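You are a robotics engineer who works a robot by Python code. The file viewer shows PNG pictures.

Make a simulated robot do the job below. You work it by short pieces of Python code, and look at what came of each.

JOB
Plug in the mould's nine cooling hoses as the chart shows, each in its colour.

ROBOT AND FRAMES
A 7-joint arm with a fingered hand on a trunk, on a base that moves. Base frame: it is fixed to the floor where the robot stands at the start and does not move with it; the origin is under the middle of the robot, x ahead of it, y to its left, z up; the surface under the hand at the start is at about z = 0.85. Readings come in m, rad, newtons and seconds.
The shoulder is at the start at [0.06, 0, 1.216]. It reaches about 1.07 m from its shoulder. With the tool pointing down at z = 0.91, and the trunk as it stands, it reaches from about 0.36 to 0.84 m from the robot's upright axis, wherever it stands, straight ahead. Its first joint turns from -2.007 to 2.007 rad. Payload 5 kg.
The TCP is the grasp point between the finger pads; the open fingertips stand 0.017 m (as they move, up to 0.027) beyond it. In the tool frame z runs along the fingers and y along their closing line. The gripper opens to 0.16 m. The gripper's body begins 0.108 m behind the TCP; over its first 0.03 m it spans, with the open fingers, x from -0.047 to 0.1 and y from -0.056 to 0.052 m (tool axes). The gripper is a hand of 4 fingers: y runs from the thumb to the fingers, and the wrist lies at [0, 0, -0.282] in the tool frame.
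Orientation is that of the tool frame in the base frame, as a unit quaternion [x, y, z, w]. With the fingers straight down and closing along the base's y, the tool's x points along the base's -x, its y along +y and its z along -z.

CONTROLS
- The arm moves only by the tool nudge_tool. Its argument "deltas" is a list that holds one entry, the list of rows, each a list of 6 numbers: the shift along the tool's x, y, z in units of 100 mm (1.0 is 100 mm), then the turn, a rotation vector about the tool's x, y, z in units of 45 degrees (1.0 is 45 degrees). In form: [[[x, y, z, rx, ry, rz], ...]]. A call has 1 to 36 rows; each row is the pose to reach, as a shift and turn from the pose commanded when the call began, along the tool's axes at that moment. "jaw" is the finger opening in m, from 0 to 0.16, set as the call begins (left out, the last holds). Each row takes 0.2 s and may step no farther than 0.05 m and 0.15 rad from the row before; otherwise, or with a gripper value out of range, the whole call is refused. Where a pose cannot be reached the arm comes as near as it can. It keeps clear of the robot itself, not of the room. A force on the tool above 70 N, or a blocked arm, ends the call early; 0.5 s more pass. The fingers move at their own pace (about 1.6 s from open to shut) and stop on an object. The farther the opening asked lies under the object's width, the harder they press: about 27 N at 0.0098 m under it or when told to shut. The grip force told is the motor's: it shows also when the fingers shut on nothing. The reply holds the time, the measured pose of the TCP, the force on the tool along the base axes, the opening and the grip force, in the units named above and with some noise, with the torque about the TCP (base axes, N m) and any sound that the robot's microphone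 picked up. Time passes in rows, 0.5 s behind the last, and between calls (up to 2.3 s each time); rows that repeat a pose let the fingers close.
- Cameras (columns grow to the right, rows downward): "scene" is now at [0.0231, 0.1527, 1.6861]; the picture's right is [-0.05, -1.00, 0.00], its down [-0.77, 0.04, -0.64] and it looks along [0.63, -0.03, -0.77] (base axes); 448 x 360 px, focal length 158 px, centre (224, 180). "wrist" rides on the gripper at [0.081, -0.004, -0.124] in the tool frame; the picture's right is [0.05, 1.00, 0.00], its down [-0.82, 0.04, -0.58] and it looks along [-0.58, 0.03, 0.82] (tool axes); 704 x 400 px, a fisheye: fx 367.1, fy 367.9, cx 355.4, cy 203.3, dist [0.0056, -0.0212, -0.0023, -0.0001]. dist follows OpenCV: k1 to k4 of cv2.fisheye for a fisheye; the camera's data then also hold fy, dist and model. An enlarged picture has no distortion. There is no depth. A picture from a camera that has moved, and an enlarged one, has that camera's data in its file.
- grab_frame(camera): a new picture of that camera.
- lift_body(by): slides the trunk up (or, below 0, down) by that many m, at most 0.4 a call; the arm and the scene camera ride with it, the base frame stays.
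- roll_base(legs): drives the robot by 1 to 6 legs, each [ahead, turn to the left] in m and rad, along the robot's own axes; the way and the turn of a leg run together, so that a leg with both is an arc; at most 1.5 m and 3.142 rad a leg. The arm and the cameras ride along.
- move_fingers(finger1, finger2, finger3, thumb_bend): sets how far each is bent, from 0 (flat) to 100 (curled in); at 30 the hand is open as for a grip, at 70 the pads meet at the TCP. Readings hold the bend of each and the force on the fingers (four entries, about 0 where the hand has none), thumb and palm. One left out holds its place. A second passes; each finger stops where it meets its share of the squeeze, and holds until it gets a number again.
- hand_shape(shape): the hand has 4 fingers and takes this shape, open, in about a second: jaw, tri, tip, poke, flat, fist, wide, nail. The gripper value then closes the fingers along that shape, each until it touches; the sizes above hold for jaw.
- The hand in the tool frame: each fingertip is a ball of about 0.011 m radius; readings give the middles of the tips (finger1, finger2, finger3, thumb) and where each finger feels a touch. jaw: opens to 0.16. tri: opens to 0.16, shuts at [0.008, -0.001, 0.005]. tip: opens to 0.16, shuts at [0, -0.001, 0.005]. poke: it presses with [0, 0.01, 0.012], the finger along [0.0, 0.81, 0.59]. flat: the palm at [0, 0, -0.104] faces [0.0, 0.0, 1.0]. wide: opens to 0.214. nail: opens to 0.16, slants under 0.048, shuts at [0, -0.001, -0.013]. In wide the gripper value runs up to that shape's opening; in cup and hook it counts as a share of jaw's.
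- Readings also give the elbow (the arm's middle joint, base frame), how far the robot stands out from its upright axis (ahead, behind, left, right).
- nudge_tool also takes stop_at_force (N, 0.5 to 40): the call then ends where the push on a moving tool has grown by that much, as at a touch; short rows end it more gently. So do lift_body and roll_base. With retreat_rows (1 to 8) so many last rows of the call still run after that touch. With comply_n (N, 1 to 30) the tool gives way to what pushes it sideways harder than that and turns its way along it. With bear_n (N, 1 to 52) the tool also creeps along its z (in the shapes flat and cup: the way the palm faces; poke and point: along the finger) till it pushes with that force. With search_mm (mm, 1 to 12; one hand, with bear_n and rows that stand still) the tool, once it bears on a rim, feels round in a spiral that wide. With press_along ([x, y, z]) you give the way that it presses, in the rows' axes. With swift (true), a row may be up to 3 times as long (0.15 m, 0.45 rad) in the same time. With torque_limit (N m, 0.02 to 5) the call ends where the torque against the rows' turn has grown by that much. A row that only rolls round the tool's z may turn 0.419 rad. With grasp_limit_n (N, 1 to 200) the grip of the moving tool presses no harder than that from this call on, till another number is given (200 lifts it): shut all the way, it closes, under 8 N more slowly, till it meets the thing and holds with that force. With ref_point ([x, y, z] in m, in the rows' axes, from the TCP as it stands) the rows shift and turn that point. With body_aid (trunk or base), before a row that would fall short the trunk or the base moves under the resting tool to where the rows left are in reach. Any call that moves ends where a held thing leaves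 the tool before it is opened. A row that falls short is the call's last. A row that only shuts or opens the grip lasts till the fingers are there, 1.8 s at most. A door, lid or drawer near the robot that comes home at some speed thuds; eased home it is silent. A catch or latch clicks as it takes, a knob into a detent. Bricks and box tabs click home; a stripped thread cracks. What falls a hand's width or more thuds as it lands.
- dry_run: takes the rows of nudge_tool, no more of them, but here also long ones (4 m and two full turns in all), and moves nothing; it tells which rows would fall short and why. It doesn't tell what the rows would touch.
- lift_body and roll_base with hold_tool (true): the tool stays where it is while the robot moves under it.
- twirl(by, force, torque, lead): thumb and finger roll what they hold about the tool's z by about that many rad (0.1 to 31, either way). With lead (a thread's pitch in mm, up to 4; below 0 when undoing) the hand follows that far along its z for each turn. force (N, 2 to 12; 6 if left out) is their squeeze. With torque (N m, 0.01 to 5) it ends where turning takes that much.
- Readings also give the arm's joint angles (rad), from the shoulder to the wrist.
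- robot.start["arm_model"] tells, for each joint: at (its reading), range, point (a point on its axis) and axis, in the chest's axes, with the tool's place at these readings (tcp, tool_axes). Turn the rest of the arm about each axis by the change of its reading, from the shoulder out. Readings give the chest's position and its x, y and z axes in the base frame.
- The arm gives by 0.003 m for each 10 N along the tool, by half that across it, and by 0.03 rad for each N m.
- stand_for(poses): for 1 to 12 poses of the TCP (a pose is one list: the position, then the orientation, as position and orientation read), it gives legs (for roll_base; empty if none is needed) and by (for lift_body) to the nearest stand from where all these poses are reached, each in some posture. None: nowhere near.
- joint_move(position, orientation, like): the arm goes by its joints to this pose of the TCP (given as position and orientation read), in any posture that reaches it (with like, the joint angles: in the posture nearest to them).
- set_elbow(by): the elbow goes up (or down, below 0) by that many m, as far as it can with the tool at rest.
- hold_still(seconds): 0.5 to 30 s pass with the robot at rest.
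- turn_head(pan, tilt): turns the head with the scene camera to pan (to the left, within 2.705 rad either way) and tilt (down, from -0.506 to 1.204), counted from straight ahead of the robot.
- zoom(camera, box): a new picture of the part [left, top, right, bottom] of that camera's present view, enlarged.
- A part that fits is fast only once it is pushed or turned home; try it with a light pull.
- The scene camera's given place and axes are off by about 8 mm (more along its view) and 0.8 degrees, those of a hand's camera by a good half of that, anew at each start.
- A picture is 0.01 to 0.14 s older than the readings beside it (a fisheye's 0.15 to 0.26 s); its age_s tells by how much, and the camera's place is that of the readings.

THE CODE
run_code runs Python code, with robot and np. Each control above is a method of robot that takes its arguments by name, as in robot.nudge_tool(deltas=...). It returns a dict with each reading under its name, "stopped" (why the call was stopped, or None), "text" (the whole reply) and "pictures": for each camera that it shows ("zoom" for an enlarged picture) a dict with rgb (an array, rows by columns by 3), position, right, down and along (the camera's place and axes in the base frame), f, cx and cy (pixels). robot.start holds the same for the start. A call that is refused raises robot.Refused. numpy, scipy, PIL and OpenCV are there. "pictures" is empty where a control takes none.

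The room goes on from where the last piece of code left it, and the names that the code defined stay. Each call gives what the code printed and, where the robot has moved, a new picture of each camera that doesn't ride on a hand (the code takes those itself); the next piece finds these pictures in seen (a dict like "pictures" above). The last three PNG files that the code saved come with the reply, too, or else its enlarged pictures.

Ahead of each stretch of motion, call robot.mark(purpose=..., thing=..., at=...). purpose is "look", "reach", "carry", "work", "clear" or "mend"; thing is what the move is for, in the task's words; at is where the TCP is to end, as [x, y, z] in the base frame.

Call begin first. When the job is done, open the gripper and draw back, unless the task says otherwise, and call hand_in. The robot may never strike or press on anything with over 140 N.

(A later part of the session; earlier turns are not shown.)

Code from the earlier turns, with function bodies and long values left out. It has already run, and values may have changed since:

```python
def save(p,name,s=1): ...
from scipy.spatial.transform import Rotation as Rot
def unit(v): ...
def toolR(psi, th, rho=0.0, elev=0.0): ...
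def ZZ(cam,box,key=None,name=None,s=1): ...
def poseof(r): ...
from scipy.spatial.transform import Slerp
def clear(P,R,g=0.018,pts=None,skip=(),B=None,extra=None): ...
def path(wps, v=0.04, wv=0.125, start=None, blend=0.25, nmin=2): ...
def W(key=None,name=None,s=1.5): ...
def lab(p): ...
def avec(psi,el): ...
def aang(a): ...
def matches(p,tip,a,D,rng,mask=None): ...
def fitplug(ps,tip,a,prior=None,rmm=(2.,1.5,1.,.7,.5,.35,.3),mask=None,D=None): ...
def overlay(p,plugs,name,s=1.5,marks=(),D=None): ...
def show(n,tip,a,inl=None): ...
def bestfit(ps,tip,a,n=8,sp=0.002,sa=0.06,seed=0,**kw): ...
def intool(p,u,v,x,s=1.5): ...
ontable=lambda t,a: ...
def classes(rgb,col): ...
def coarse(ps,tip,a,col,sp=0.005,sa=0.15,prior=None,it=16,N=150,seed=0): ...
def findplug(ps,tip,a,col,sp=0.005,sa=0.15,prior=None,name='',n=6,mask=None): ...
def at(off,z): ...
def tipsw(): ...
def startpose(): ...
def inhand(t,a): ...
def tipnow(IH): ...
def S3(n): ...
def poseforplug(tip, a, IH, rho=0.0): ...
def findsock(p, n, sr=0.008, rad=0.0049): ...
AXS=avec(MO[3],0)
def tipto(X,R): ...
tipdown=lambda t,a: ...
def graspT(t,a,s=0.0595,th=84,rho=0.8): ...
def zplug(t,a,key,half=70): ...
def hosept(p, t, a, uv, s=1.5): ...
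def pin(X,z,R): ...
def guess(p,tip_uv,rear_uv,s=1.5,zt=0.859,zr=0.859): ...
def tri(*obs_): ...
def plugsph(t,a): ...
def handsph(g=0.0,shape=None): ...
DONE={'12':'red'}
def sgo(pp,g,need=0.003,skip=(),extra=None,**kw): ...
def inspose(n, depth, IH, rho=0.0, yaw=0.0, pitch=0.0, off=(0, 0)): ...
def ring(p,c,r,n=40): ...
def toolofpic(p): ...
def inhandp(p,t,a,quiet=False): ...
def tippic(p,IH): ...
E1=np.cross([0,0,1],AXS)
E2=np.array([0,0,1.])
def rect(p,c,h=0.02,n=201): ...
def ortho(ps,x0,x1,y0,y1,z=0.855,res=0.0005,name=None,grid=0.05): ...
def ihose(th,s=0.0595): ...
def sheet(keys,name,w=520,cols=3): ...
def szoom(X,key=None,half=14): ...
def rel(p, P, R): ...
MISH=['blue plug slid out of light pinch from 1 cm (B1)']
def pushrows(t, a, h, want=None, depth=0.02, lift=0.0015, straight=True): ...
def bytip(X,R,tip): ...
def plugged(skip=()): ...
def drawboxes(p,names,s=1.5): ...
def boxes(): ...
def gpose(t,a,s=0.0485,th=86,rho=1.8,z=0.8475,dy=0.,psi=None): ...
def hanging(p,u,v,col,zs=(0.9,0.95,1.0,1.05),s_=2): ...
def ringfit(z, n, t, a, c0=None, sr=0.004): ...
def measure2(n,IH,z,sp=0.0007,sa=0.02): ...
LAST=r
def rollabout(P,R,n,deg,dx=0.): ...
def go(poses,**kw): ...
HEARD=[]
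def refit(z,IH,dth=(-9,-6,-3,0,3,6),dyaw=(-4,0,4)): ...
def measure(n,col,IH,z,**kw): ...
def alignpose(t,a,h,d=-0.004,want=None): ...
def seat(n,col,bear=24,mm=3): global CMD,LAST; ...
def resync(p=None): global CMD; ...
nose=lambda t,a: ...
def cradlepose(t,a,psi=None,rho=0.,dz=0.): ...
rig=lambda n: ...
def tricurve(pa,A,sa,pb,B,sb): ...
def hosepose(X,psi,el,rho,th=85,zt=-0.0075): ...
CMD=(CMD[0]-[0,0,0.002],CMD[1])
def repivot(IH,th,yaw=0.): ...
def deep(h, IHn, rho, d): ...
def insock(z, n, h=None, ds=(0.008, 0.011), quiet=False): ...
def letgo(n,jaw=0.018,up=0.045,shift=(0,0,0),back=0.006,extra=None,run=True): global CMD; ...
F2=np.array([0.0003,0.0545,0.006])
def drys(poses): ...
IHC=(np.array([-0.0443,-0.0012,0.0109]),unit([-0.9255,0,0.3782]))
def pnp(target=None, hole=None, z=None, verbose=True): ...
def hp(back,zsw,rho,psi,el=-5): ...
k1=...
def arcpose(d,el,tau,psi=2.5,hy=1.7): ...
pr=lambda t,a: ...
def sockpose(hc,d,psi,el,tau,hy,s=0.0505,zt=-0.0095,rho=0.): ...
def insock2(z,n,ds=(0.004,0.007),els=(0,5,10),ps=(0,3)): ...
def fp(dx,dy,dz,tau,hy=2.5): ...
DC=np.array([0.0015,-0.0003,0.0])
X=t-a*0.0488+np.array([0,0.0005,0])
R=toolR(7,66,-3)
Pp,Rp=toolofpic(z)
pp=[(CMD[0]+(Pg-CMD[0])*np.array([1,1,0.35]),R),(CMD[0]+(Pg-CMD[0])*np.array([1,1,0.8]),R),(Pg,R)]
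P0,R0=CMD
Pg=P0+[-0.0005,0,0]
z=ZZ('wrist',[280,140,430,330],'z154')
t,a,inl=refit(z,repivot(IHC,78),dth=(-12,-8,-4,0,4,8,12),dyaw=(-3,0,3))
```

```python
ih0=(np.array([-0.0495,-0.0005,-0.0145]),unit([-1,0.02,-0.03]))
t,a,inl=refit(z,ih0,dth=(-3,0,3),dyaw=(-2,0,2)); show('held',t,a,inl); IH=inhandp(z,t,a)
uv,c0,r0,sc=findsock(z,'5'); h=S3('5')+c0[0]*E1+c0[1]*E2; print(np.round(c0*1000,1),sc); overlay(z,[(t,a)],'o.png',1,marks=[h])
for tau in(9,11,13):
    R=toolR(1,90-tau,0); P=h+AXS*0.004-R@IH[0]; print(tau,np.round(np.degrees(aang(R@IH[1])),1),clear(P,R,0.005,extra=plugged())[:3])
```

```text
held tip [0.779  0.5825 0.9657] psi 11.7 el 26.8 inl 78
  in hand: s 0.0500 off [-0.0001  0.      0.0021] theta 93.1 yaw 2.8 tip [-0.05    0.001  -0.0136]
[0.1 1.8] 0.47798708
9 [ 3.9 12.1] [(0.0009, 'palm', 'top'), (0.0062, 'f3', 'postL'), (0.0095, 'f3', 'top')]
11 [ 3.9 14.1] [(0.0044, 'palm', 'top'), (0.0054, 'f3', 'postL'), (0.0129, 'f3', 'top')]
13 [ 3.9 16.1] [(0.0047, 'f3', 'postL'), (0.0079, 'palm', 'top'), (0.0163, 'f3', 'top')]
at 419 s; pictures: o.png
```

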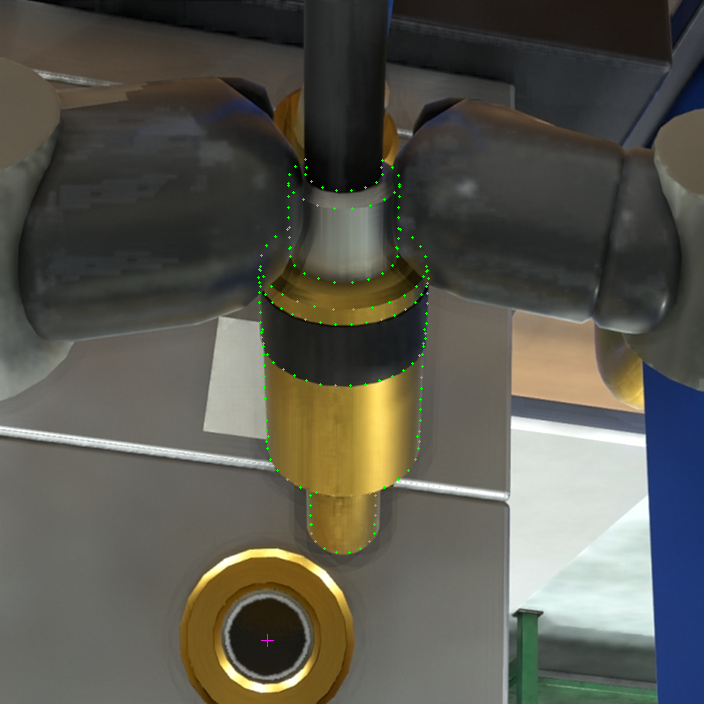

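```python
R=toolR(0.5,79,0); Pp,Rp=toolofpic(z); hh=h+[0,0,-0.0006]
P=CMD[0]+(hh-AXS*0.0055-R@IH[0]-Pp)
pp=path([(P,R)],start=CMD,v=0.012,wv=0.09)
r=sgo(pp,0.005,0.004,extra=dict(k1=k1),exact=True,jaw=0.004); tipsw()
z=ZZ('wrist',[275,160,445,340],'z155'); ZLAST=z
t,a,inl=refit(z,IH,dth=(-8,-4,0,4,8),dyaw=(-2,0,2)); IH=inhandp(z,t,a)
t,a,h,IH=measure2('5',IH,z)
```

```text
5 rows; ik err 0.0000 q [-0.38  0.89  0.19  1.31 -0.58  0.95 -1.12] 
  clear: [(0.015, ('palm', 'top'), 4), (0.0151, ('f3', 'postL'), 4), (0.0208, ('f2', 'p9'), 0), (0.022, ('th', 'p9'), 0), (0.023, ('f3', 'top'), 4), (0.0257, ('palm', 'mould'), 4)]
t 420.1 pos [0.7438, 0.5748, 0.9515] F [-0.5, -0.3, -0.3] T [0.01, 0.03, 0.0] gap 0.0069 gf 3.7 q [-0.372, 0.888, 0.197, 1.302, -0.583, 0.949, -1.133] stopped None
  > touch: [-, [-0.0007, 0.0053, -0.0124], -, [-0.0018, -0.0071, -0.0134]]
  > joints allow a turn about the tool's z of: [5.236, -2.094]
  err mm [1.2 0.1 0.7] deg 0.28
[[0.0305, 0.1078, -0.0026], [0.0002, 0.013, -0.0122], [-0.0303, 0.1055, -0.0009], [-0.0004, -0.0178, -0.014]] [0.0, 3.5, 0.1, 0.0, 3.4, 0.0] z [0.9486, 0.9635, 0.9584, 0.9653]
  in hand: s 0.0499 off [-0.0009  0.      0.003 ] theta 107.4 yaw 3.3 tip [-0.0484  0.0014 -0.0249]
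held tip [0.7868 0.5761 0.9851] psi 4.4 el 28.2 inl 78
  in hand: s 0.0499 off [-0.0009  0.      0.003 ] theta 107.4 yaw 3.3 tip [-0.0484  0.0014 -0.0249]
  hole off [ 0.  -0.4]  tip-hole mm [-8.7  0.1 11.5]
at 420 s; pictures: scene, o.png
```

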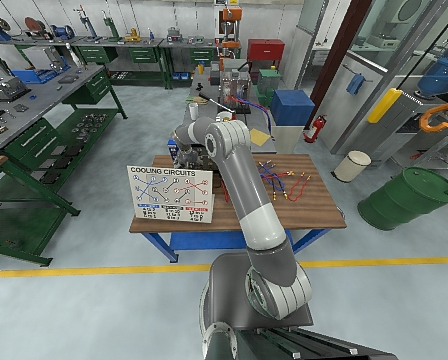

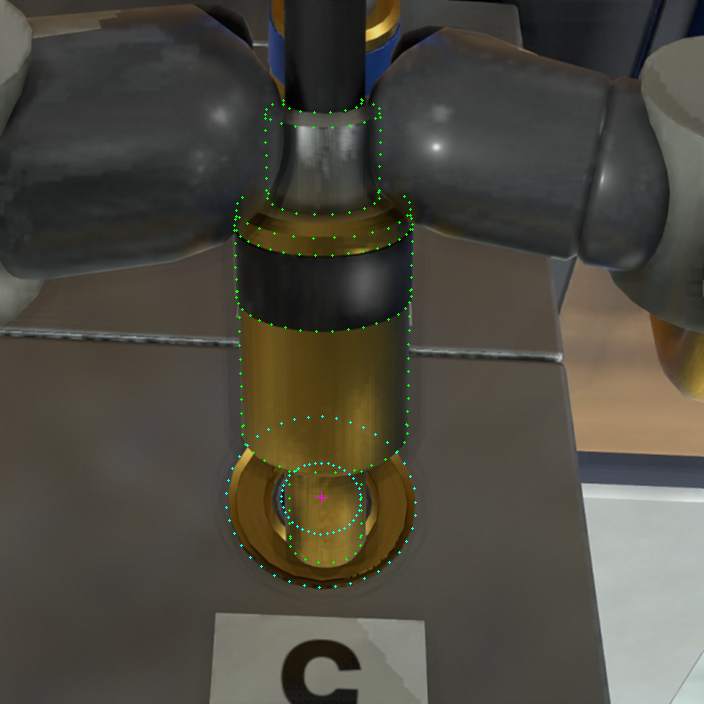

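```python
P0,R0=CMD; Fh=IH[0]-IH[1]*0.049; F0=P0+R0@Fh
def fp(dx,dy,dz,tau,hy=0.5):
    R=toolR(hy,90-tau,0); return F0+[dx,dy,dz]-R@Fh,R
pp=path([fp(-0.006,0,-0.008,31)],start=CMD,wv=0.13)
r=sgo(pp,0.005,0.004,extra=dict(k1=k1),exact=True,quiet=True)
r=go([CMD]*4,jaw=0.0,exact=True); tipsw()
z=ZZ('wrist',[275,160,445,340],'z156'); t,a,inl=refit(z,repivot(IH,86),dth=(-6,-3,0,3,6),dyaw=(0,3)); show('',t,a,inl); IH=inhandp(z,t,a); overlay(z,[(t,a)],'o.png',1)
```

```text
5 rows; ik err 0.0001 q [-0.68  0.78 -0.15  1.65 -0.74  0.37 -0.49] 
  clear: [(0.0031, ('wr', 'chart'), 4), (0.011, ('fore', 'chart'), 4), (0.0154, ('f3', 'postL'), 0), (0.0207, ('palm', 'top'), 0), (0.0282, ('f3', 'top'), 0), (0.0291, ('f2', 'p9'), 4)]
NOT RUN
t 421.1 pos [0.7438, 0.5749, 0.9513] F [0.3, 0.1, -1.0] T [0.01, -0.02, -0.02] gap 0.0056 gf 12.1 q [-0.372, 0.89, 0.197, 1.304, -0.583, 0.949, -1.131] stopped None
  > mean force: [0.07, -0.27, -0.74]
  > touch: [-, [-0.0013, 0.0043, -0.0135], -, [0.0005, -0.007, -0.0135]]
  > joints allow a turn about the tool's z of: [5.236, -2.094]
  err mm [1.2 0.2 0.5] deg 0.31
[[0.03, 0.0963, 0.0044], [-0.0006, 0.0119, -0.0123], [-0.0294, 0.0959, 0.0037], [-0.0002, -0.017, -0.0137]] [0.0, 8.6, 0.0, 0.0, 8.5, 0.1] z [0.9413, 0.9635, 0.9534, 0.9648]
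 tip [0.7861 0.5765 0.9857] psi 4.5 el 28.5 inl 72
  in hand: s 0.0497 off [-0.0007  0.0003  0.0023] theta 107.6 yaw 3.3 tip [-0.048   0.0017 -0.0258]
at 421 s; pictures: scene, o.png
```

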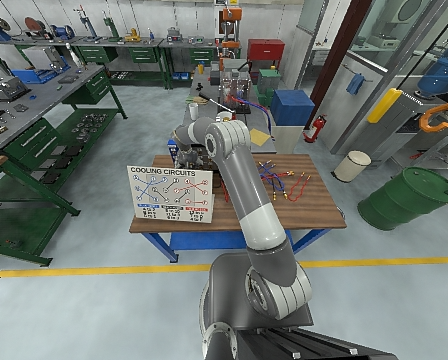

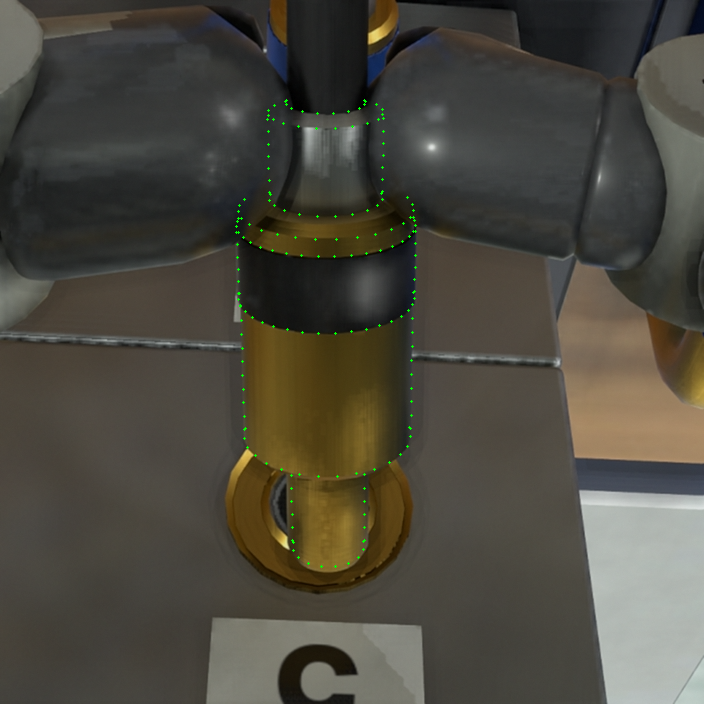

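```python
ZLAST=z; c0=ringfit(z,'5',t,a); h=S3('5')+c0[0]*E1+c0[1]*E2; print(np.round(c0*1000,1))
R=toolR(-0.3,78,0); Pp,Rp=toolofpic(z)
P=CMD[0]+(h-AXS*0.005+[0,0,-0.0005]-R@IH[0]-Pp)
print(clear(P+AXS*0.008,R,0.005,extra=plugged())[:3])
pp=path([(P,R)],start=CMD,v=0.012,wv=0.09)
r=sgo(pp,0.005,0.003,extra=dict(k1=k1),exact=True); tipsw()
z=ZZ('wrist',[275,170,445,350],'z157'); ZLAST=z
t,a,inl=refit(z,IH,dth=(-4,0,4),dyaw=(-2,0,2)); IH=inhandp(z,t,a)
t,a,h,IH=measure2('5',IH,z)
```

```text
[-0.2  0. ]
[(0.0008, 'f3', 'postL'), (0.0079, 'palm', 'top'), (0.0149, 'palm', 'mould')]
3 rows; ik err 0.0001 q [-0.39  0.91  0.18  1.31 -0.59  0.91 -1.08] 
  clear: [(0.0088, ('f3', 'postL'), 2), (0.0149, ('palm', 'top'), 0), (0.0229, ('palm', 'mould'), 2), (0.0235, ('f3', 'top'), 0), (0.024, ('f2', 'p9'), 2), (0.0249, ('th', 'p9'), 2)]
t 422.2 pos [0.7492, 0.5733, 0.9393] F [-0.2, -0.5, -0.8] T [0.0, -0.01, -0.05] gap 0.0052 gf 24.4 q [-0.38, 0.911, 0.183, 1.297, -0.586, 0.916, -1.096] stopped None
  > touch: [-, [-0.0015, 0.0041, -0.0134], -, [0.0002, -0.007, -0.0128]]
  > joints allow a turn about the tool's z of: [5.236, -2.094]
  err mm [ 1.6 -1.4  1.5] deg 0.26
[[0.0297, 0.0944, 0.0056], [-0.0006, 0.0119, -0.0123], [-0.0293, 0.0943, 0.0032], [-0.0002, -0.017, -0.0137]] [0.1, 12.6, 0.1, 0.0, 12.6, 0.0] z [0.9278, 0.9515, 0.9422, 0.9527]
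  in hand: s 0.0498 off [-0.0007  0.0003  0.0023] theta 106.2 yaw 3.0 tip [-0.0485  0.0015 -0.0246]
held tip [0.79   0.5766 0.9731] psi 3.2 el 28.0 inl 71
  in hand: s 0.0498 off [-0.0007  0.0003  0.0023] theta 106.2 yaw 3.0 tip [-0.0485  0.0015 -0.0246]
  hole off [ 0.  -0.2]  tip-hole mm [-5.4  0.7 -0.7]
at 422 s; pictures: scene, o.png
```

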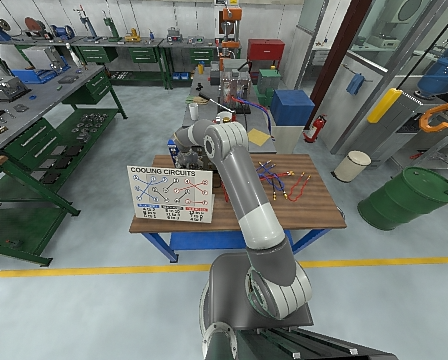

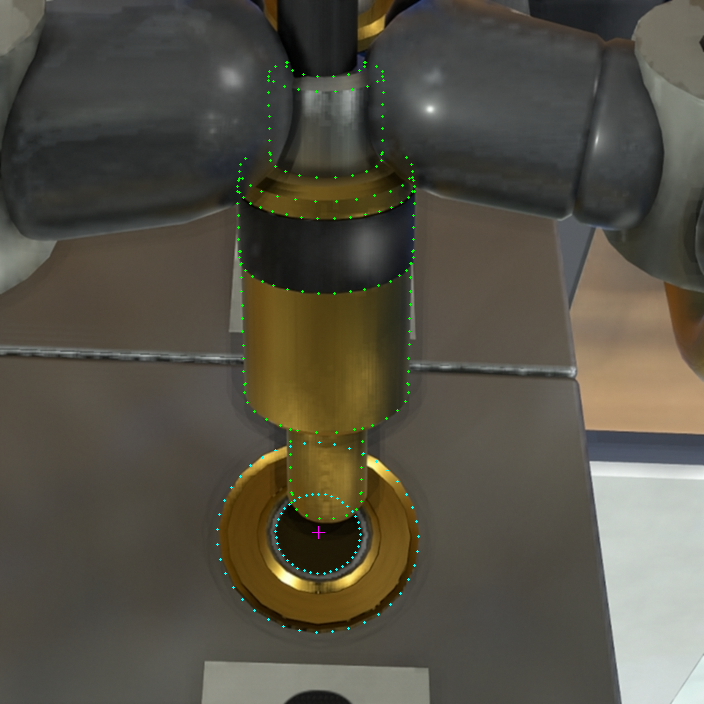

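```python
Pp,Rp=toolofpic(z); DC=CMD[0]-Pp; Fh=IH[0]-IH[1]*0.050; print(DC,Fh)
def arcpose(d,el,tau,psi,hy,dz=0.):
    a_=avec(np.radians(psi),np.radians(el)); tip=h+AXS*d+np.array([0,0,max(d,0)*np.tan(np.radians(el))*0.3+dz]); R=toolR(hy,90-tau,0)
    return tip-a_*0.050-R@Fh+DC,R
pp=[arcpose(*x) for x in[(-0.002,28,12,3,0),(0.0015,28,12,3,0.5),(0.0038,27,12,3,1),(0.0046,22,13,3,1.2,.0003),(0.0054,16,14.5,2.5,1.5,.0006),(0.0065,10,16,2,2,.001),(0.008,5,17,1.5,2.5,.0012),(0.0095,0.5,18,1.5,3,.0015)]]
robot.mark(purpose='work',thing='push black plug into socket 5',at=[float(x) for x in pp[-1][0]+AXS*0.005])
r=sgo(pp,0.005,0.000,extra=dict(k1=k1),exact=True,stop_at_force=15); tipsw()
z=ZZ('wrist',[275,140,445,330],'z158'); ZLAST=z
t,a,h2=insock2(z,'5',ds=(0.005,0.009),els=(-2,2,6,12),ps=(1,4))
```

```text
[-0.     -0.0006 -0.0013] [-0.0005 -0.0012 -0.0106]
8 rows; ik err 0.0001 q [-0.4   0.84  0.16  1.39 -0.61  0.79 -1.04] 
  clear: [(0.0021, ('f3', 'postL'), 2), (0.007, ('palm', 'top'), 2), (0.0141, ('palm', 'mould'), 2), (0.0186, ('f3', 'top'), 3), (0.019, ('f3', 'mould'), 2), (0.0236, ('f2', 'p9'), 1)]
t 424.1 pos [0.7573, 0.5755, 0.9629] F [-5.4, -0.4, -3.5] T [0.01, -0.01, 0.02] gap 0.0049 gf 27.4 q [-0.403, 0.84, 0.157, 1.388, -0.616, 0.787, -1.035] stopped None
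  > touch: [-, [-0.0007, 0.0047, -0.0111], -, [-0.0008, -0.0068, -0.0133]]
  > joints allow a turn about the tool's z of: [5.236, -2.094]
  err mm [-0.4  0.2 -0.4] deg 0.31
[[0.0297, 0.0944, 0.0056], [-0.0006, 0.0119, -0.0123], [-0.0293, 0.0943, 0.0032], [0.0001, -0.0165, -0.0147]] [0.0, 22.6, 0.1, 0.0, 20.8, 0.0] z [0.9481, 0.9747, 0.9685, 0.9769]
  hole off [1.2 0.8]
  depth 6.5 psi 2.7 el 1.9 inl 55
  depth 6.3 psi 2.7 el 1.9 inl 55
  depth 6.3 psi 2.7 el 1.9 inl 55
  in hand: s 0.0488 off [0.0003 0.0004 0.0009] theta 74.0 yaw -0.2 tip [-0.0467 -0.0013  0.0014]
at 424 s; pictures: scene, o.png
```

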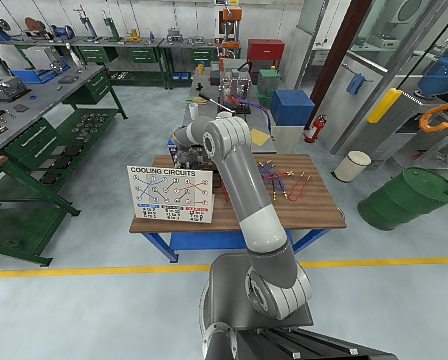

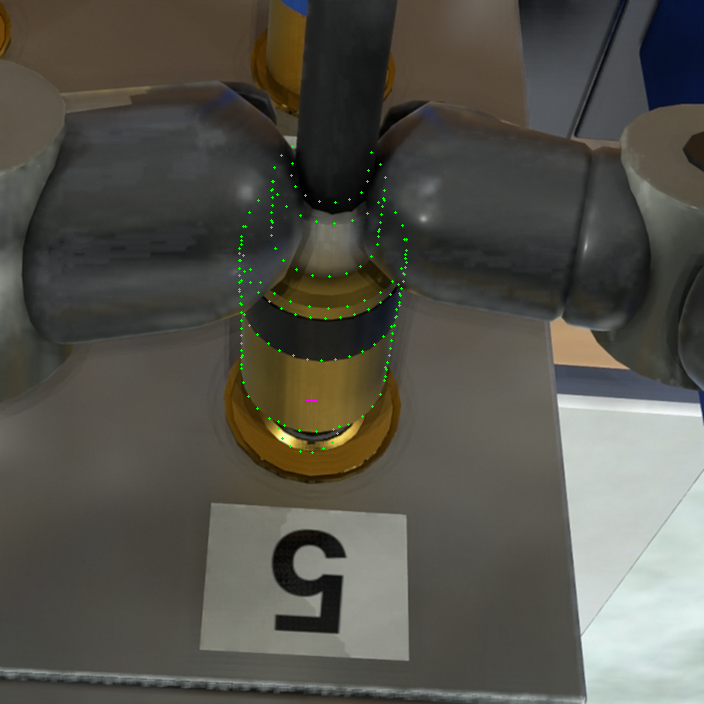

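```python
P0,R0=CMD; R1=toolR(3.6,72,0); Fh=np.array([0,-0.0012,-0.012]); F0=P0+R0@Fh
pp=[(F0+np.array([x,0.0003*x/0.013,0.0012+0.0012*x/0.013])-R1@Fh,R1) for x in(0.002,0.005,0.008,0.0105,0.0125)]
r=go(pp,exact=True,stop_at_force=28); tipsw()
z=ZZ('wrist',[275,140,445,330],'z159'); ZLAST=z
t,a,h2=insock2(z,'5',ds=(0.010,0.0135),els=(-2,2),ps=(0,3))
```

```text
t 425.6 pos [0.7645, 0.5746, 0.9646] F [-17.2, -4.0, -4.5] T [0.05, -0.06, 0.35] gap 0.0049 gf 27.9 q [-0.387, 0.853, 0.171, 1.358, -0.614, 0.799, -1.077] stopped None
  > touch: [-, [-0.0002, 0.0039, -0.0108], [-0.038, 0.0952, 0.0073], [-0.003, -0.007, -0.0108]]
  > joints allow a turn about the tool's z of: [5.236, -2.094]
  > heard: snap
  err mm [-5.7 -1.  -1.1] deg 0.64
[[0.0297, 0.0944, 0.0056], [-0.0006, 0.0119, -0.0123], [-0.0293, 0.0943, 0.0032], [0.0001, -0.0165, -0.0147]] [0.0, 22.1, 5.1, 0.1, 26.2, 0.1] z [0.9499, 0.9765, 0.9702, 0.9786]
  hole off [0.8 0.4]
  depth 11.9 psi 2.3 el -0.2 inl 52
  depth 11.8 psi 2.3 el -0.3 inl 52
  depth 11.9 psi 2.3 el -0.2 inl 52
  in hand: s 0.0487 off [0.0003 0.0004 0.0008] theta 71.9 yaw -1.7 tip [-0.046  -0.0026  0.0029]
at 426 s; pictures: scene, o.png
```

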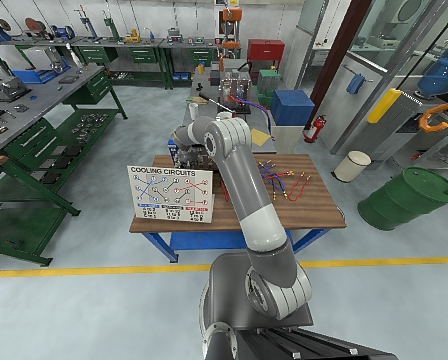

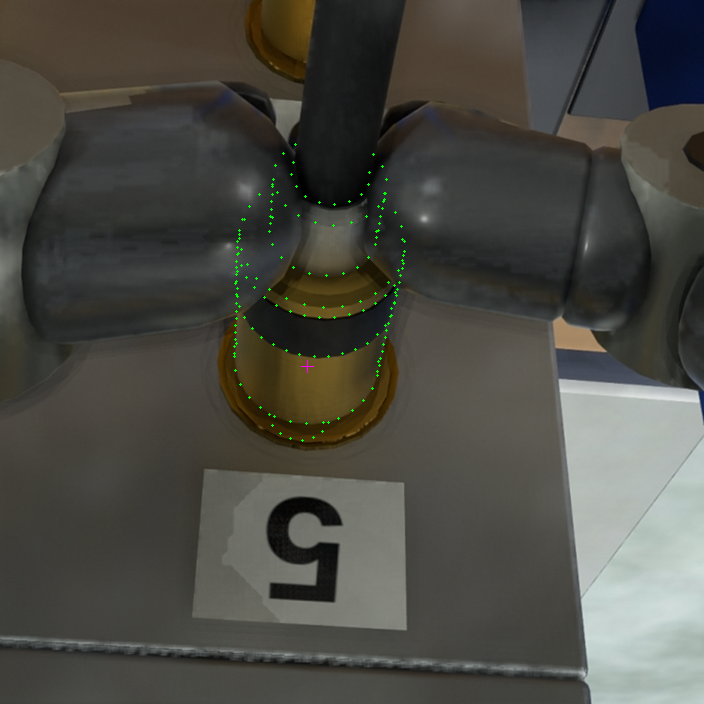

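```python
DONE['5']='black'
r=letgo('5',0.018,up=0.055,back=0.014); print(HEARD[-3:])
w=W('w160','a.png')
s=szoom([0.76,-0.19,0.86],'s160',13)
tA,aA=findplug([s],[0.777,-0.203,0.859],avec(np.radians(-38),0),'red',sp=0.012,prior=ontable,name='R2 left')
tB,aB=findplug([s],[0.748,-0.236,0.859],avec(np.radians(-38),0),'red',sp=0.012,prior=ontable,name='R2 right')
overlay(s,[(tA,aA),(tB,aB)],'o.png',2)
```

```text
8 rows; ik err 0.0002 q [-0.4   0.71  0.18  1.47 -0.61  0.84 -1.07] 
  clear: [(0.0069, ('cam', 'chart'), 7), (0.0072, ('f3', 'postL'), 0), (0.0079, ('palm', 'top'), 0), (0.014, ('f3', 'top'), 0), (0.0189, ('palm', 'mould'), 0), (0.0206, ('th', 'mould'), 0)]
t 429.3 pos [0.736, 0.5716, 1.0172] F [-0.6, 0.3, -0.1] T [-0.02, -0.01, 0.0] gap 0.019 gf 0.1 q [-0.394, 0.71, 0.18, 1.466, -0.613, 0.84, -1.068] stopped None
  > joints allow a turn about the tool's z of: [5.236, -2.094]
  err mm [ 2.5 -2.   0.3] deg 0.26
[[0.0303, 0.1227, -0.0127], [0.0003, 0.0197, -0.012], [-0.03, 0.1254, -0.0154], [0.0002, -0.0214, -0.0141]] [0.0, 0.0, 0.1, 0.0, 0.0, 0.0] z [1.0194, 1.0284, 1.0406, 1.0306]
[(307.4, 'heard: snap'), (425.6, 'heard: snap')]
R2 left tip [ 0.781  -0.2025  0.8589] psi -40.1 el -0.2 inl (126, 618)
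R2 right tip [ 0.7529 -0.2361  0.8589] psi -39.8 el -0.3 inl (140, 668)
at 429 s; pictures: scene, a.png, o.png
```

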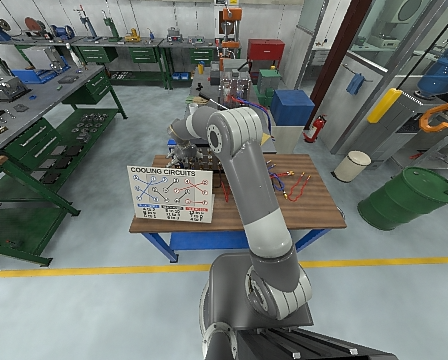

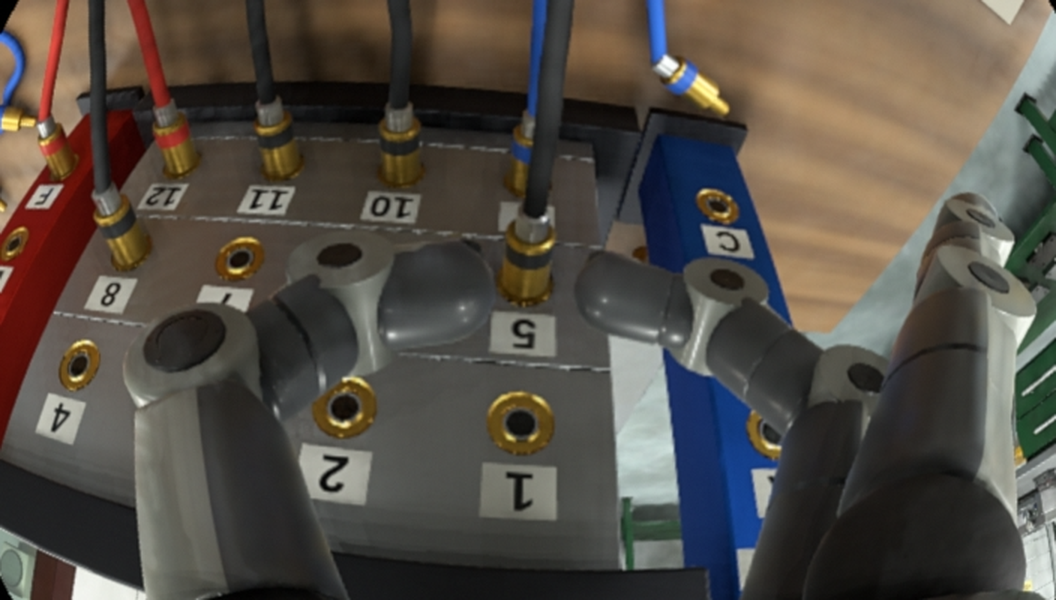

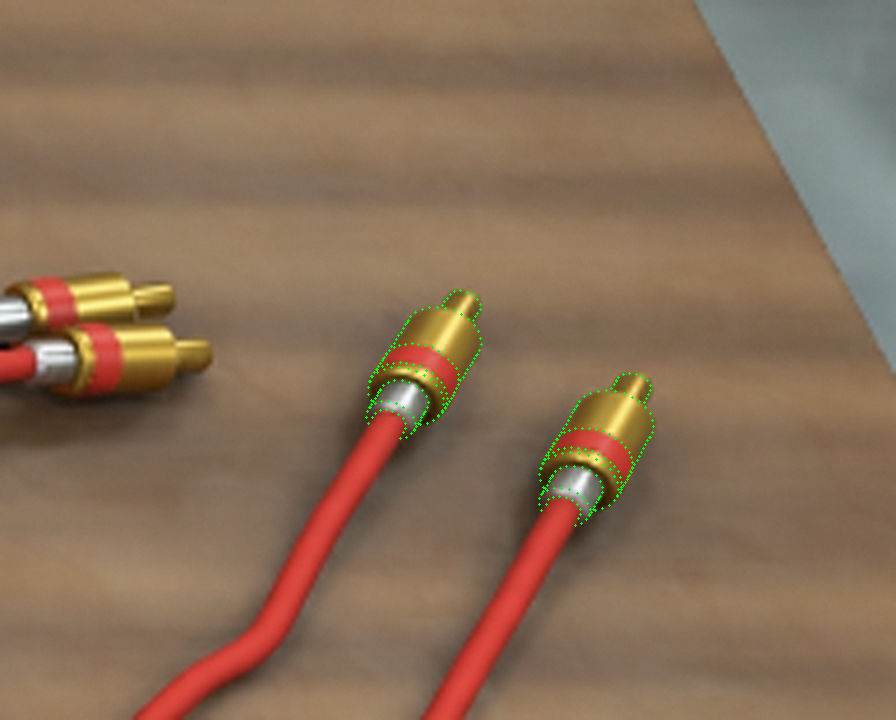

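```python
mid=(tA-aA*0.066+tB-aB*0.066)/2; print(mid)
Rs=toolR(-40,88,1); Ph,_=bytip([mid[0],mid[1],0.905],Rs,F2); print(Ph)
wps=[(np.array([0.715,0.50,1.055]),toolR(0,80,0)),(np.array([0.70,0.22,1.06]),toolR(-18,86,0)),(np.array([0.685,-0.15,0.99]),Rs),(Ph,Rs)]
pp=path(wps,v=0.046,wv=0.135,start=CMD)
robot.mark(purpose='reach',thing='red hose (for sockets 7 and D)',at=[float(x) for x in Ph-[0,0,0.04]])
drys(pp); r=sgo(pp,0.088,0.006,jaw=0.088,exact=True); tipsw()
w=W('w161','a.png'); s=szoom([0.775,-0.11,0.86],'s161',10)
r3=[findplug([s],[0.768,-0.132,0.86],avec(np.radians(-85),0),'red',sp=0.008,name='R3 near'),findplug([s],[0.788,-0.13,0.859],avec(np.radians(-80),0),'red',sp=0.008,prior=ontable,name='R3 far')]
overlay(s,r3,'o.png',1.5)
```

```text
[ 0.7164 -0.1769  0.8591]
[ 0.6813 -0.2188  0.9101]
dry: every row is in reach
20 rows; ik err 0.0000 q [ 0.7   1.13  0.01  0.91 -0.34  1.25 -1.92] 
  clear: [(0.0112, ('cam', 'chart'), 0), (0.0117, ('f3', 'top'), 7), (0.0191, ('f3', 'postR'), 9), (0.0227, ('f3', 'mould'), 7), (0.0392, ('f3', 'postL'), 0), (0.0488, ('th', 'top'), 0)]
t 433.7 pos [0.6834, -0.2209, 0.9116] F [0.1, -0.3, 0.0] T [-0.01, -0.02, -0.01] gap 0.0883 gf 0.1 q [0.714, 1.143, 0.028, 0.885, -0.361, 1.276, -1.925] stopped None
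  > joints allow a turn about the tool's z of: [5.411, -1.222]
  err mm [ 2.1 -2.1  1.5] deg 0.42
[[0.0303, 0.1227, -0.0127], [0.0003, 0.0543, 0.0069], [-0.03, 0.1254, -0.0154], [-0.0001, -0.0576, 0.0041]] [0.0, 0.1, 0.1, 0.0, 0.0, 0.1] z [0.9257, 0.9057, 0.9303, 0.9064]
R3 near tip [ 0.7851 -0.1448  0.8349] psi -81.6 el -7.0 inl (112, 695)
R3 far tip [ 0.7688 -0.1324  0.856 ] psi -80.4 el -5.7 inl (93, 651)
at 434 s; pictures: scene, a.png, o.png
```

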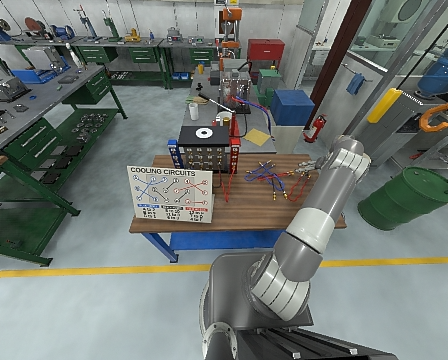

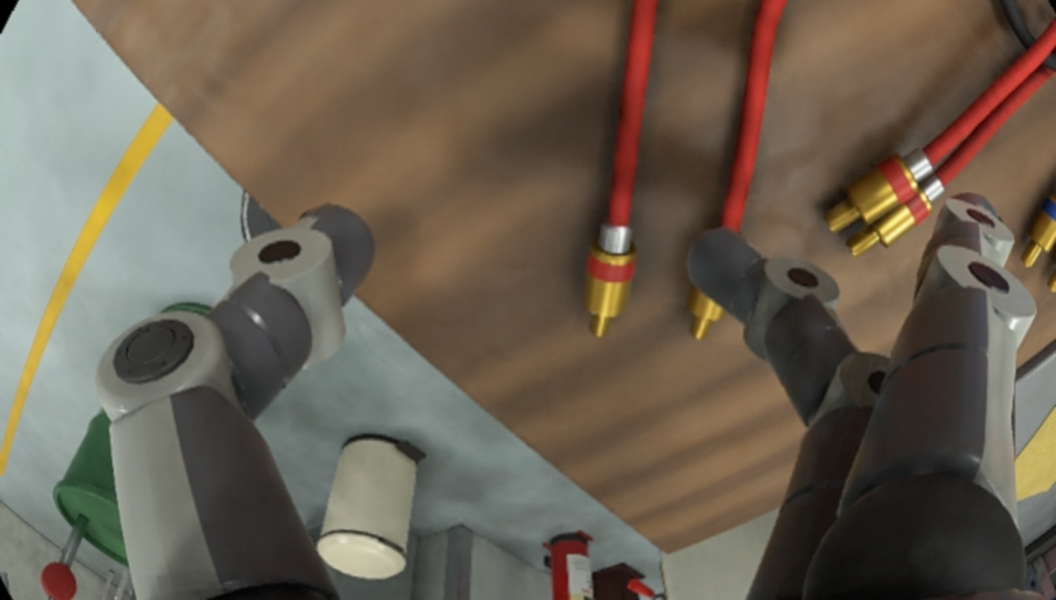

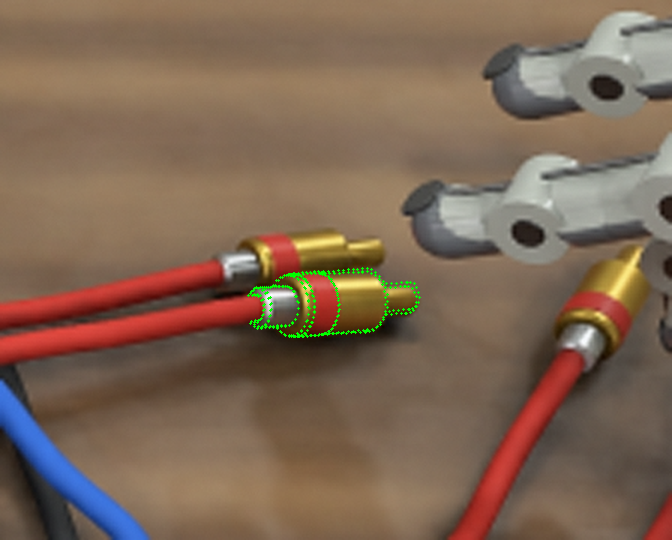

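```python
z3=ZZ('wrist',[540,80,650,190],'z161','b.png'); s=szoom([0.775,-0.11,0.86],'s161b',5); save(s,'c.png',1.5)
z=ZZ('wrist',[370,120,510,250],'z161a'); ZLAST=z
tB,aB=findplug([z],tB,aB,'red',0.005,0.1,prior=ontable,name='R2 right'); overlay(z,[(tB,aB)],'o.png',1)
```

```text
R2 right tip [ 0.7539 -0.2374  0.8577] psi -39.7 el 0.3 inl (112, 713)
at 434 s; pictures: b.png, c.png, o.png
```

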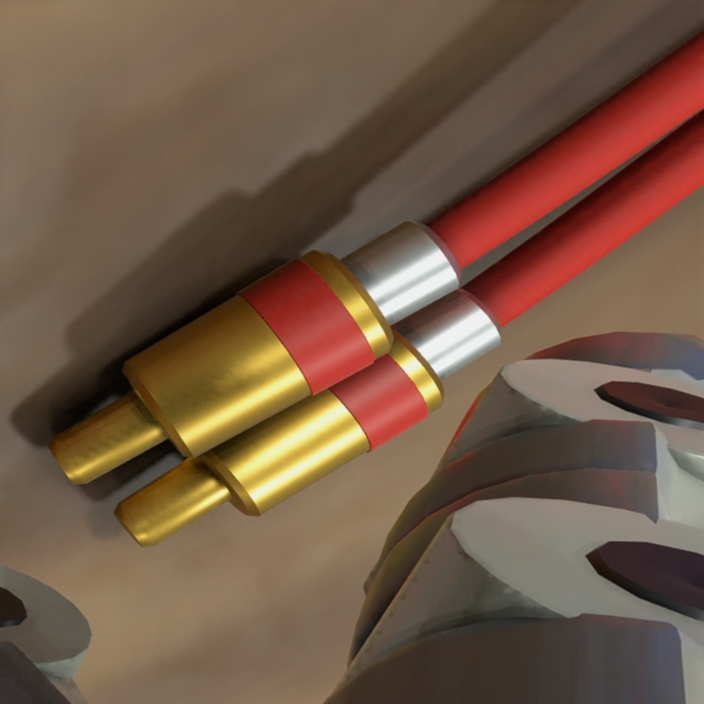

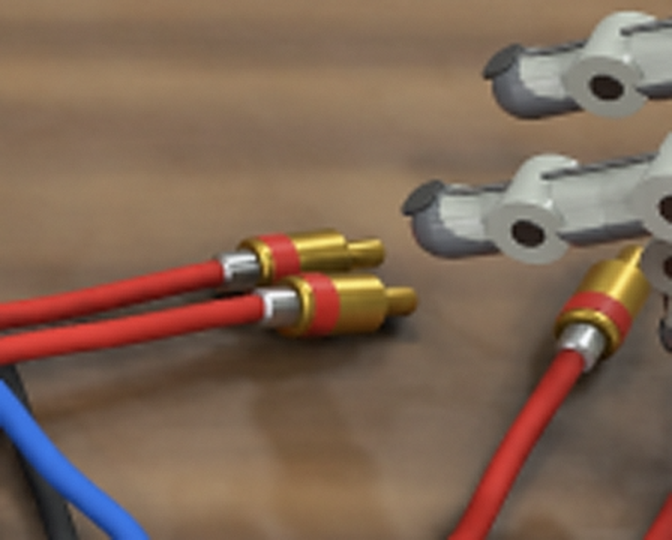

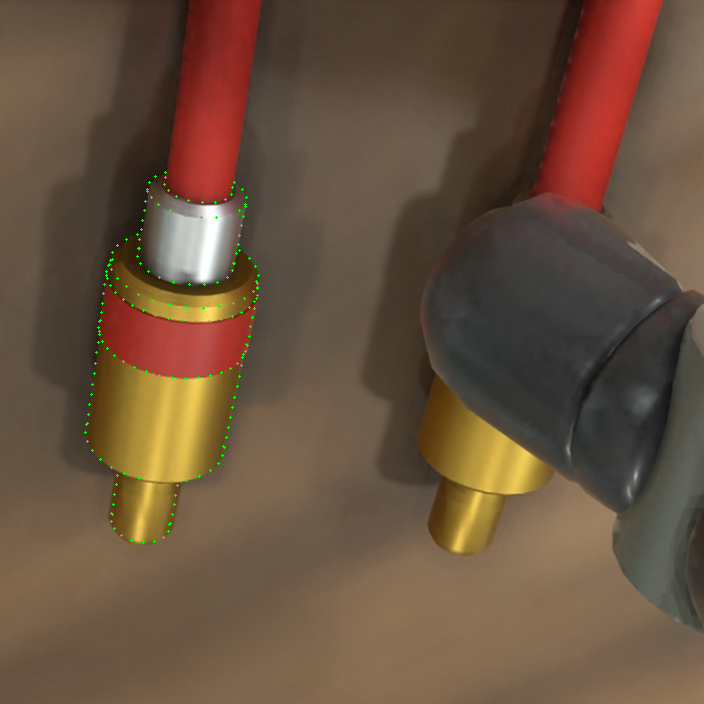

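```python
right=unit([aB[1],-aB[0],0]); dcm=CMD[0]-toolofpic(z)[0]; dcm[2]=-0.0008
m0=tB-aB*0.064-right*0.021+dcm; m0[2]=0.8635
wps=[bytip(m0,Rs,F2),bytip(m0+right*0.041,Rs,F2)]
pp=path(wps[:1],v=0.018,start=CMD); pp+=path(wps[1:],v=0.012,start=pp[-1])
robot.mark(purpose='work',thing='part the red hose legs',at=[float(x) for x in pp[-1][0]])
r=go(pp,exact=True); tipsw()
w=W('w162','a.png'); z=zplug(tB+right*0.033,aB,'z162',60); ZLAST=z
t,a=findplug([z],tB+right*0.035,avec(np.radians(-45),0),'red',0.012,0.2,prior=ontable,name='R2 right'); overlay(z,[(t,a)],'o.png',1)
```

```text
t 436.0 pos [0.6597, -0.2535, 0.8682] F [-0.3, 0.3, -0.3] T [0.01, -0.04, -0.01] gap 0.0883 gf 0.0 q [0.77, 1.22, 0.033, 0.845, -0.353, 1.229, -1.962] stopped None
  > joints allow a turn about the tool's z of: [5.411, -1.222]
  err mm [ 3.2 -0.8 -0.4] deg 0.40
[[0.0303, 0.1227, -0.0127], [0.0001, 0.0552, 0.0073], [-0.03, 0.1254, -0.0154], [-0.0001, -0.0576, 0.0041]] [0.0, 0.0, 0.1, 0.0, 0.2, 0.0] z [0.8819, 0.8618, 0.8867, 0.8631]
R2 right tip [ 0.7264 -0.2679  0.8596] psi -48.4 el 0.2 inl (105, 740)
at 436 s; pictures: scene, a.png, o.png
```

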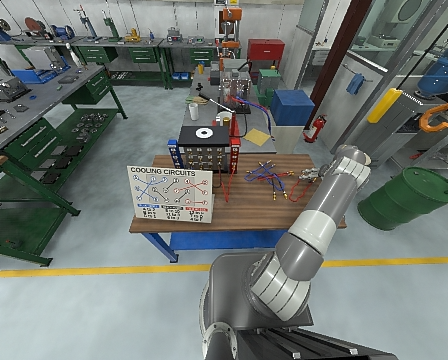

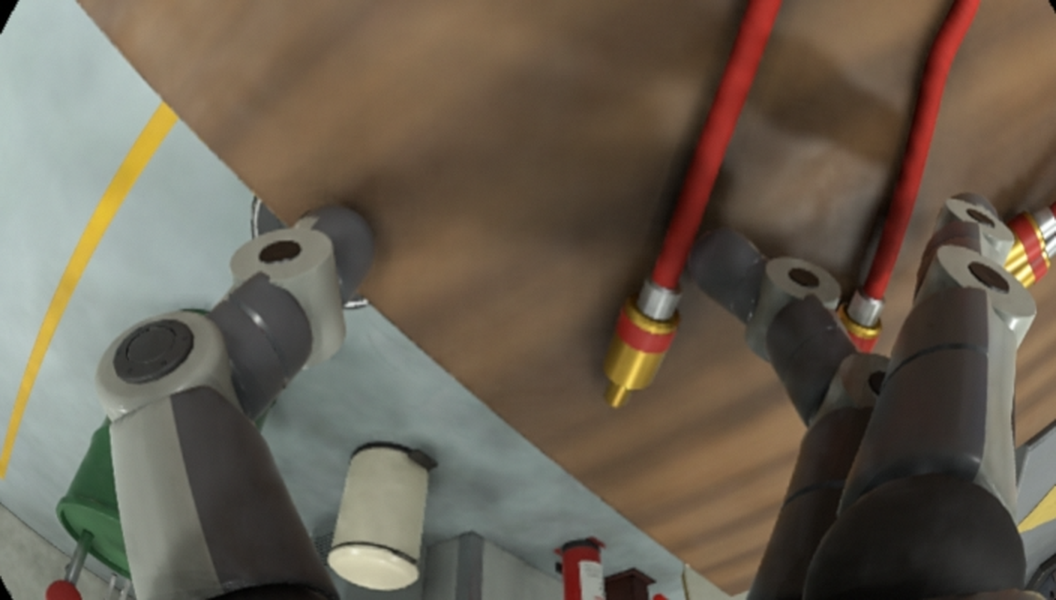

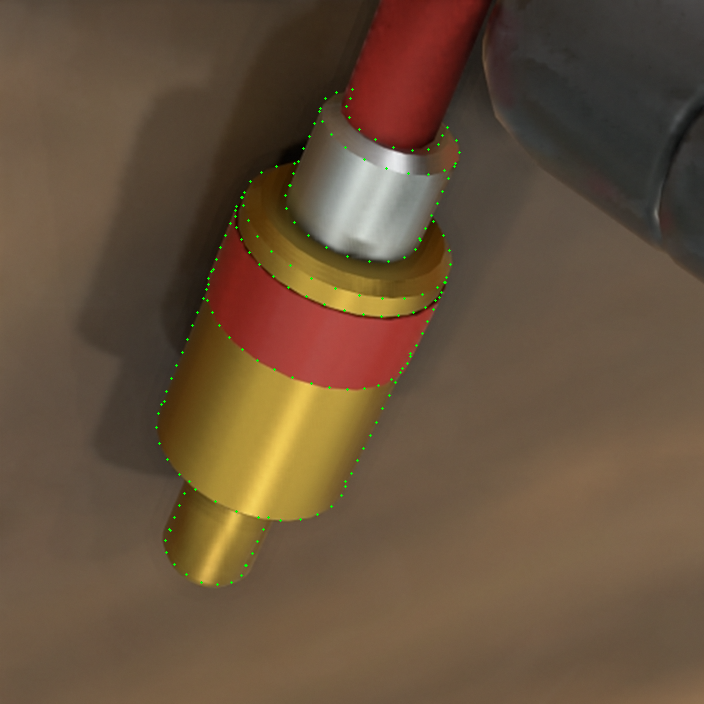

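```python
Pg,Rg=gpose(t,unit([a[0],a[1],0]),0.060,85,1.2,0.8478); Pg,Rg=rel(z,Pg,Rg); Pg[2]=0.8478
P0,R0=CMD; Pm=np.r_[Pg[:2],0.868]
robot.mark(purpose='reach',thing='red hose behind its plug',at=[float(x) for x in Pg])
sl=Slerp([0,1],Rot.from_matrix([R0,Rg]))
pp=[(P0+(Pm-P0)*f,sl(f).as_matrix()) for f in(0.28,0.6,0.88)]+[(Pm-[0,0,0.003],Rg),(Pg+[0,0,0.009],Rg),(Pg+[0,0,0.0025],Rg)]
r=go(pp,jaw=0.02,exact=True); tipsw()
z=ZZ('wrist',[270,110,440,330],'z163'); ZLAST=z
t,a=findplug([z],t,a,'red',0.006,0.12,prior=ontable,name='R2 right'); inhandp(z,t,a); overlay(z,[(t,a)],'o.png',1)
```

```text
t 437.6 pos [0.6897, -0.2221, 0.8543] F [-1.2, -1.1, 6.2] T [0.7, -0.5, 0.04] gap 0.0243 gf 1.3 q [0.717, 1.199, 0.028, 0.932, -0.278, 1.075, -1.717] stopped None
  > touch: [[0.0299, 0.1298, -0.0096], -, -, -]
  > joints allow a turn about the tool's z of: [5.236, -1.396]
  err mm [2.8 0.1 4. ] deg 1.53
[[0.0295, 0.1259, -0.0162], [0.0002, 0.0214, -0.0126], [-0.03, 0.1254, -0.0154], [-0.0001, -0.026, -0.0135]] [6.4, 0.0, 0.0, 0.1, 0.1, 0.0] z [0.8739, 0.8678, 0.8782, 0.8665]
R2 right tip [ 0.7276 -0.2671  0.8592] psi -48.9 el 0.2 inl (136, 589)
  in hand: s 0.0595 off [0.0007 0.0013 0.0088] theta 85.2 yaw -0.4 tip [-0.0585 -0.0006  0.0007]
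at 438 s; pictures: scene, o.png
```

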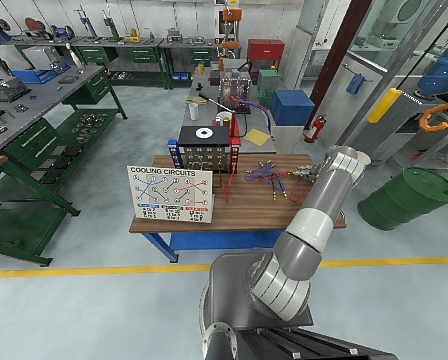

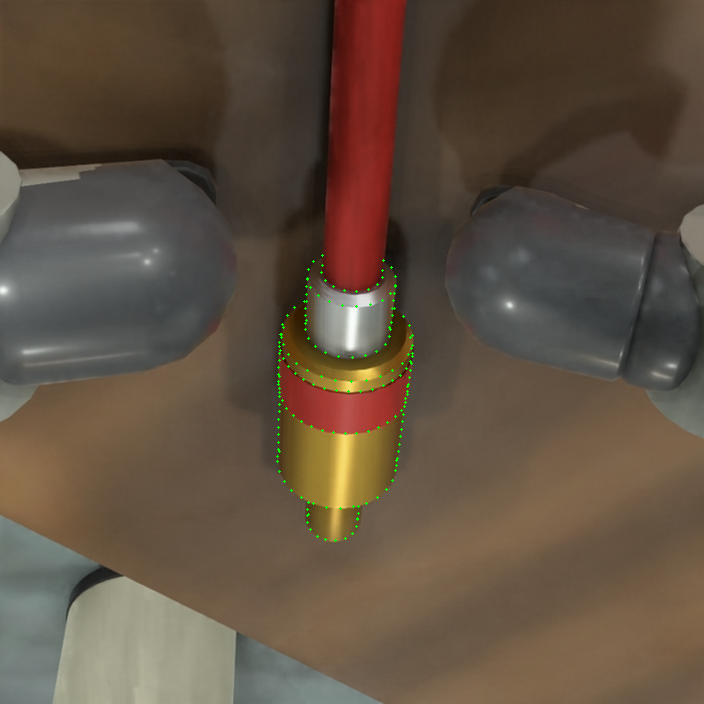

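```python
MISH.append('idle finger came down on a loose red plug (6 N)')
rt=unit([a[1],-a[0],0]); R1=toolR(-42,85,1.5); P0,R0=CMD
Pg=P0+rt*0.011+unit([a[0],a[1],0])*-0.0006; Pg[2]=0.8474
pp=[(np.r_[(P0+rt*0.003)[:2],0.855],toolR(-45,85,2)),(np.r_[(P0+rt*0.008)[:2],0.8535],R1),(Pg+[0,0,0.002],R1),(Pg,R1)]
r=go(pp,exact=True); tipsw()
z=ZZ('wrist',[270,110,440,330],'z164'); ZLAST=z
t,a=findplug([z],t,a,'red',0.005,0.12,prior=ontable,name='R2 right'); inhandp(z,t,a); overlay(z,[(t,a)],'o.png',1)
```

```text
t 438.9 pos [0.6812, -0.2304, 0.8494] F [-0.3, 2.3, 3.0] T [0.02, -0.02, -0.04] gap 0.0208 gf 0.1 q [0.735, 1.203, 0.044, 0.937, -0.309, 1.07, -1.827] stopped None
  > joints allow a turn about the tool's z of: [5.411, -1.396]
  err mm [ 3.  -1.4  2. ] deg 0.20
[[0.0302, 0.1221, -0.0128], [-0.0003, 0.0202, -0.0123], [-0.03, 0.1254, -0.0154], [0.0004, -0.0231, -0.0146]] [0.0, 0.1, 0.1, 0.1, 0.0, 0.1] z [0.8625, 0.8622, 0.8704, 0.8633]
R2 right tip [ 0.725  -0.2683  0.8641] psi -49.1 el 7.7 inl (113, 627)
  in hand: s 0.0581 off [-0.0014  0.0087  0.0065] theta 92.9 yaw -6.9 tip [-0.059   0.0002 -0.0094]
at 439 s; pictures: scene, o.png
```

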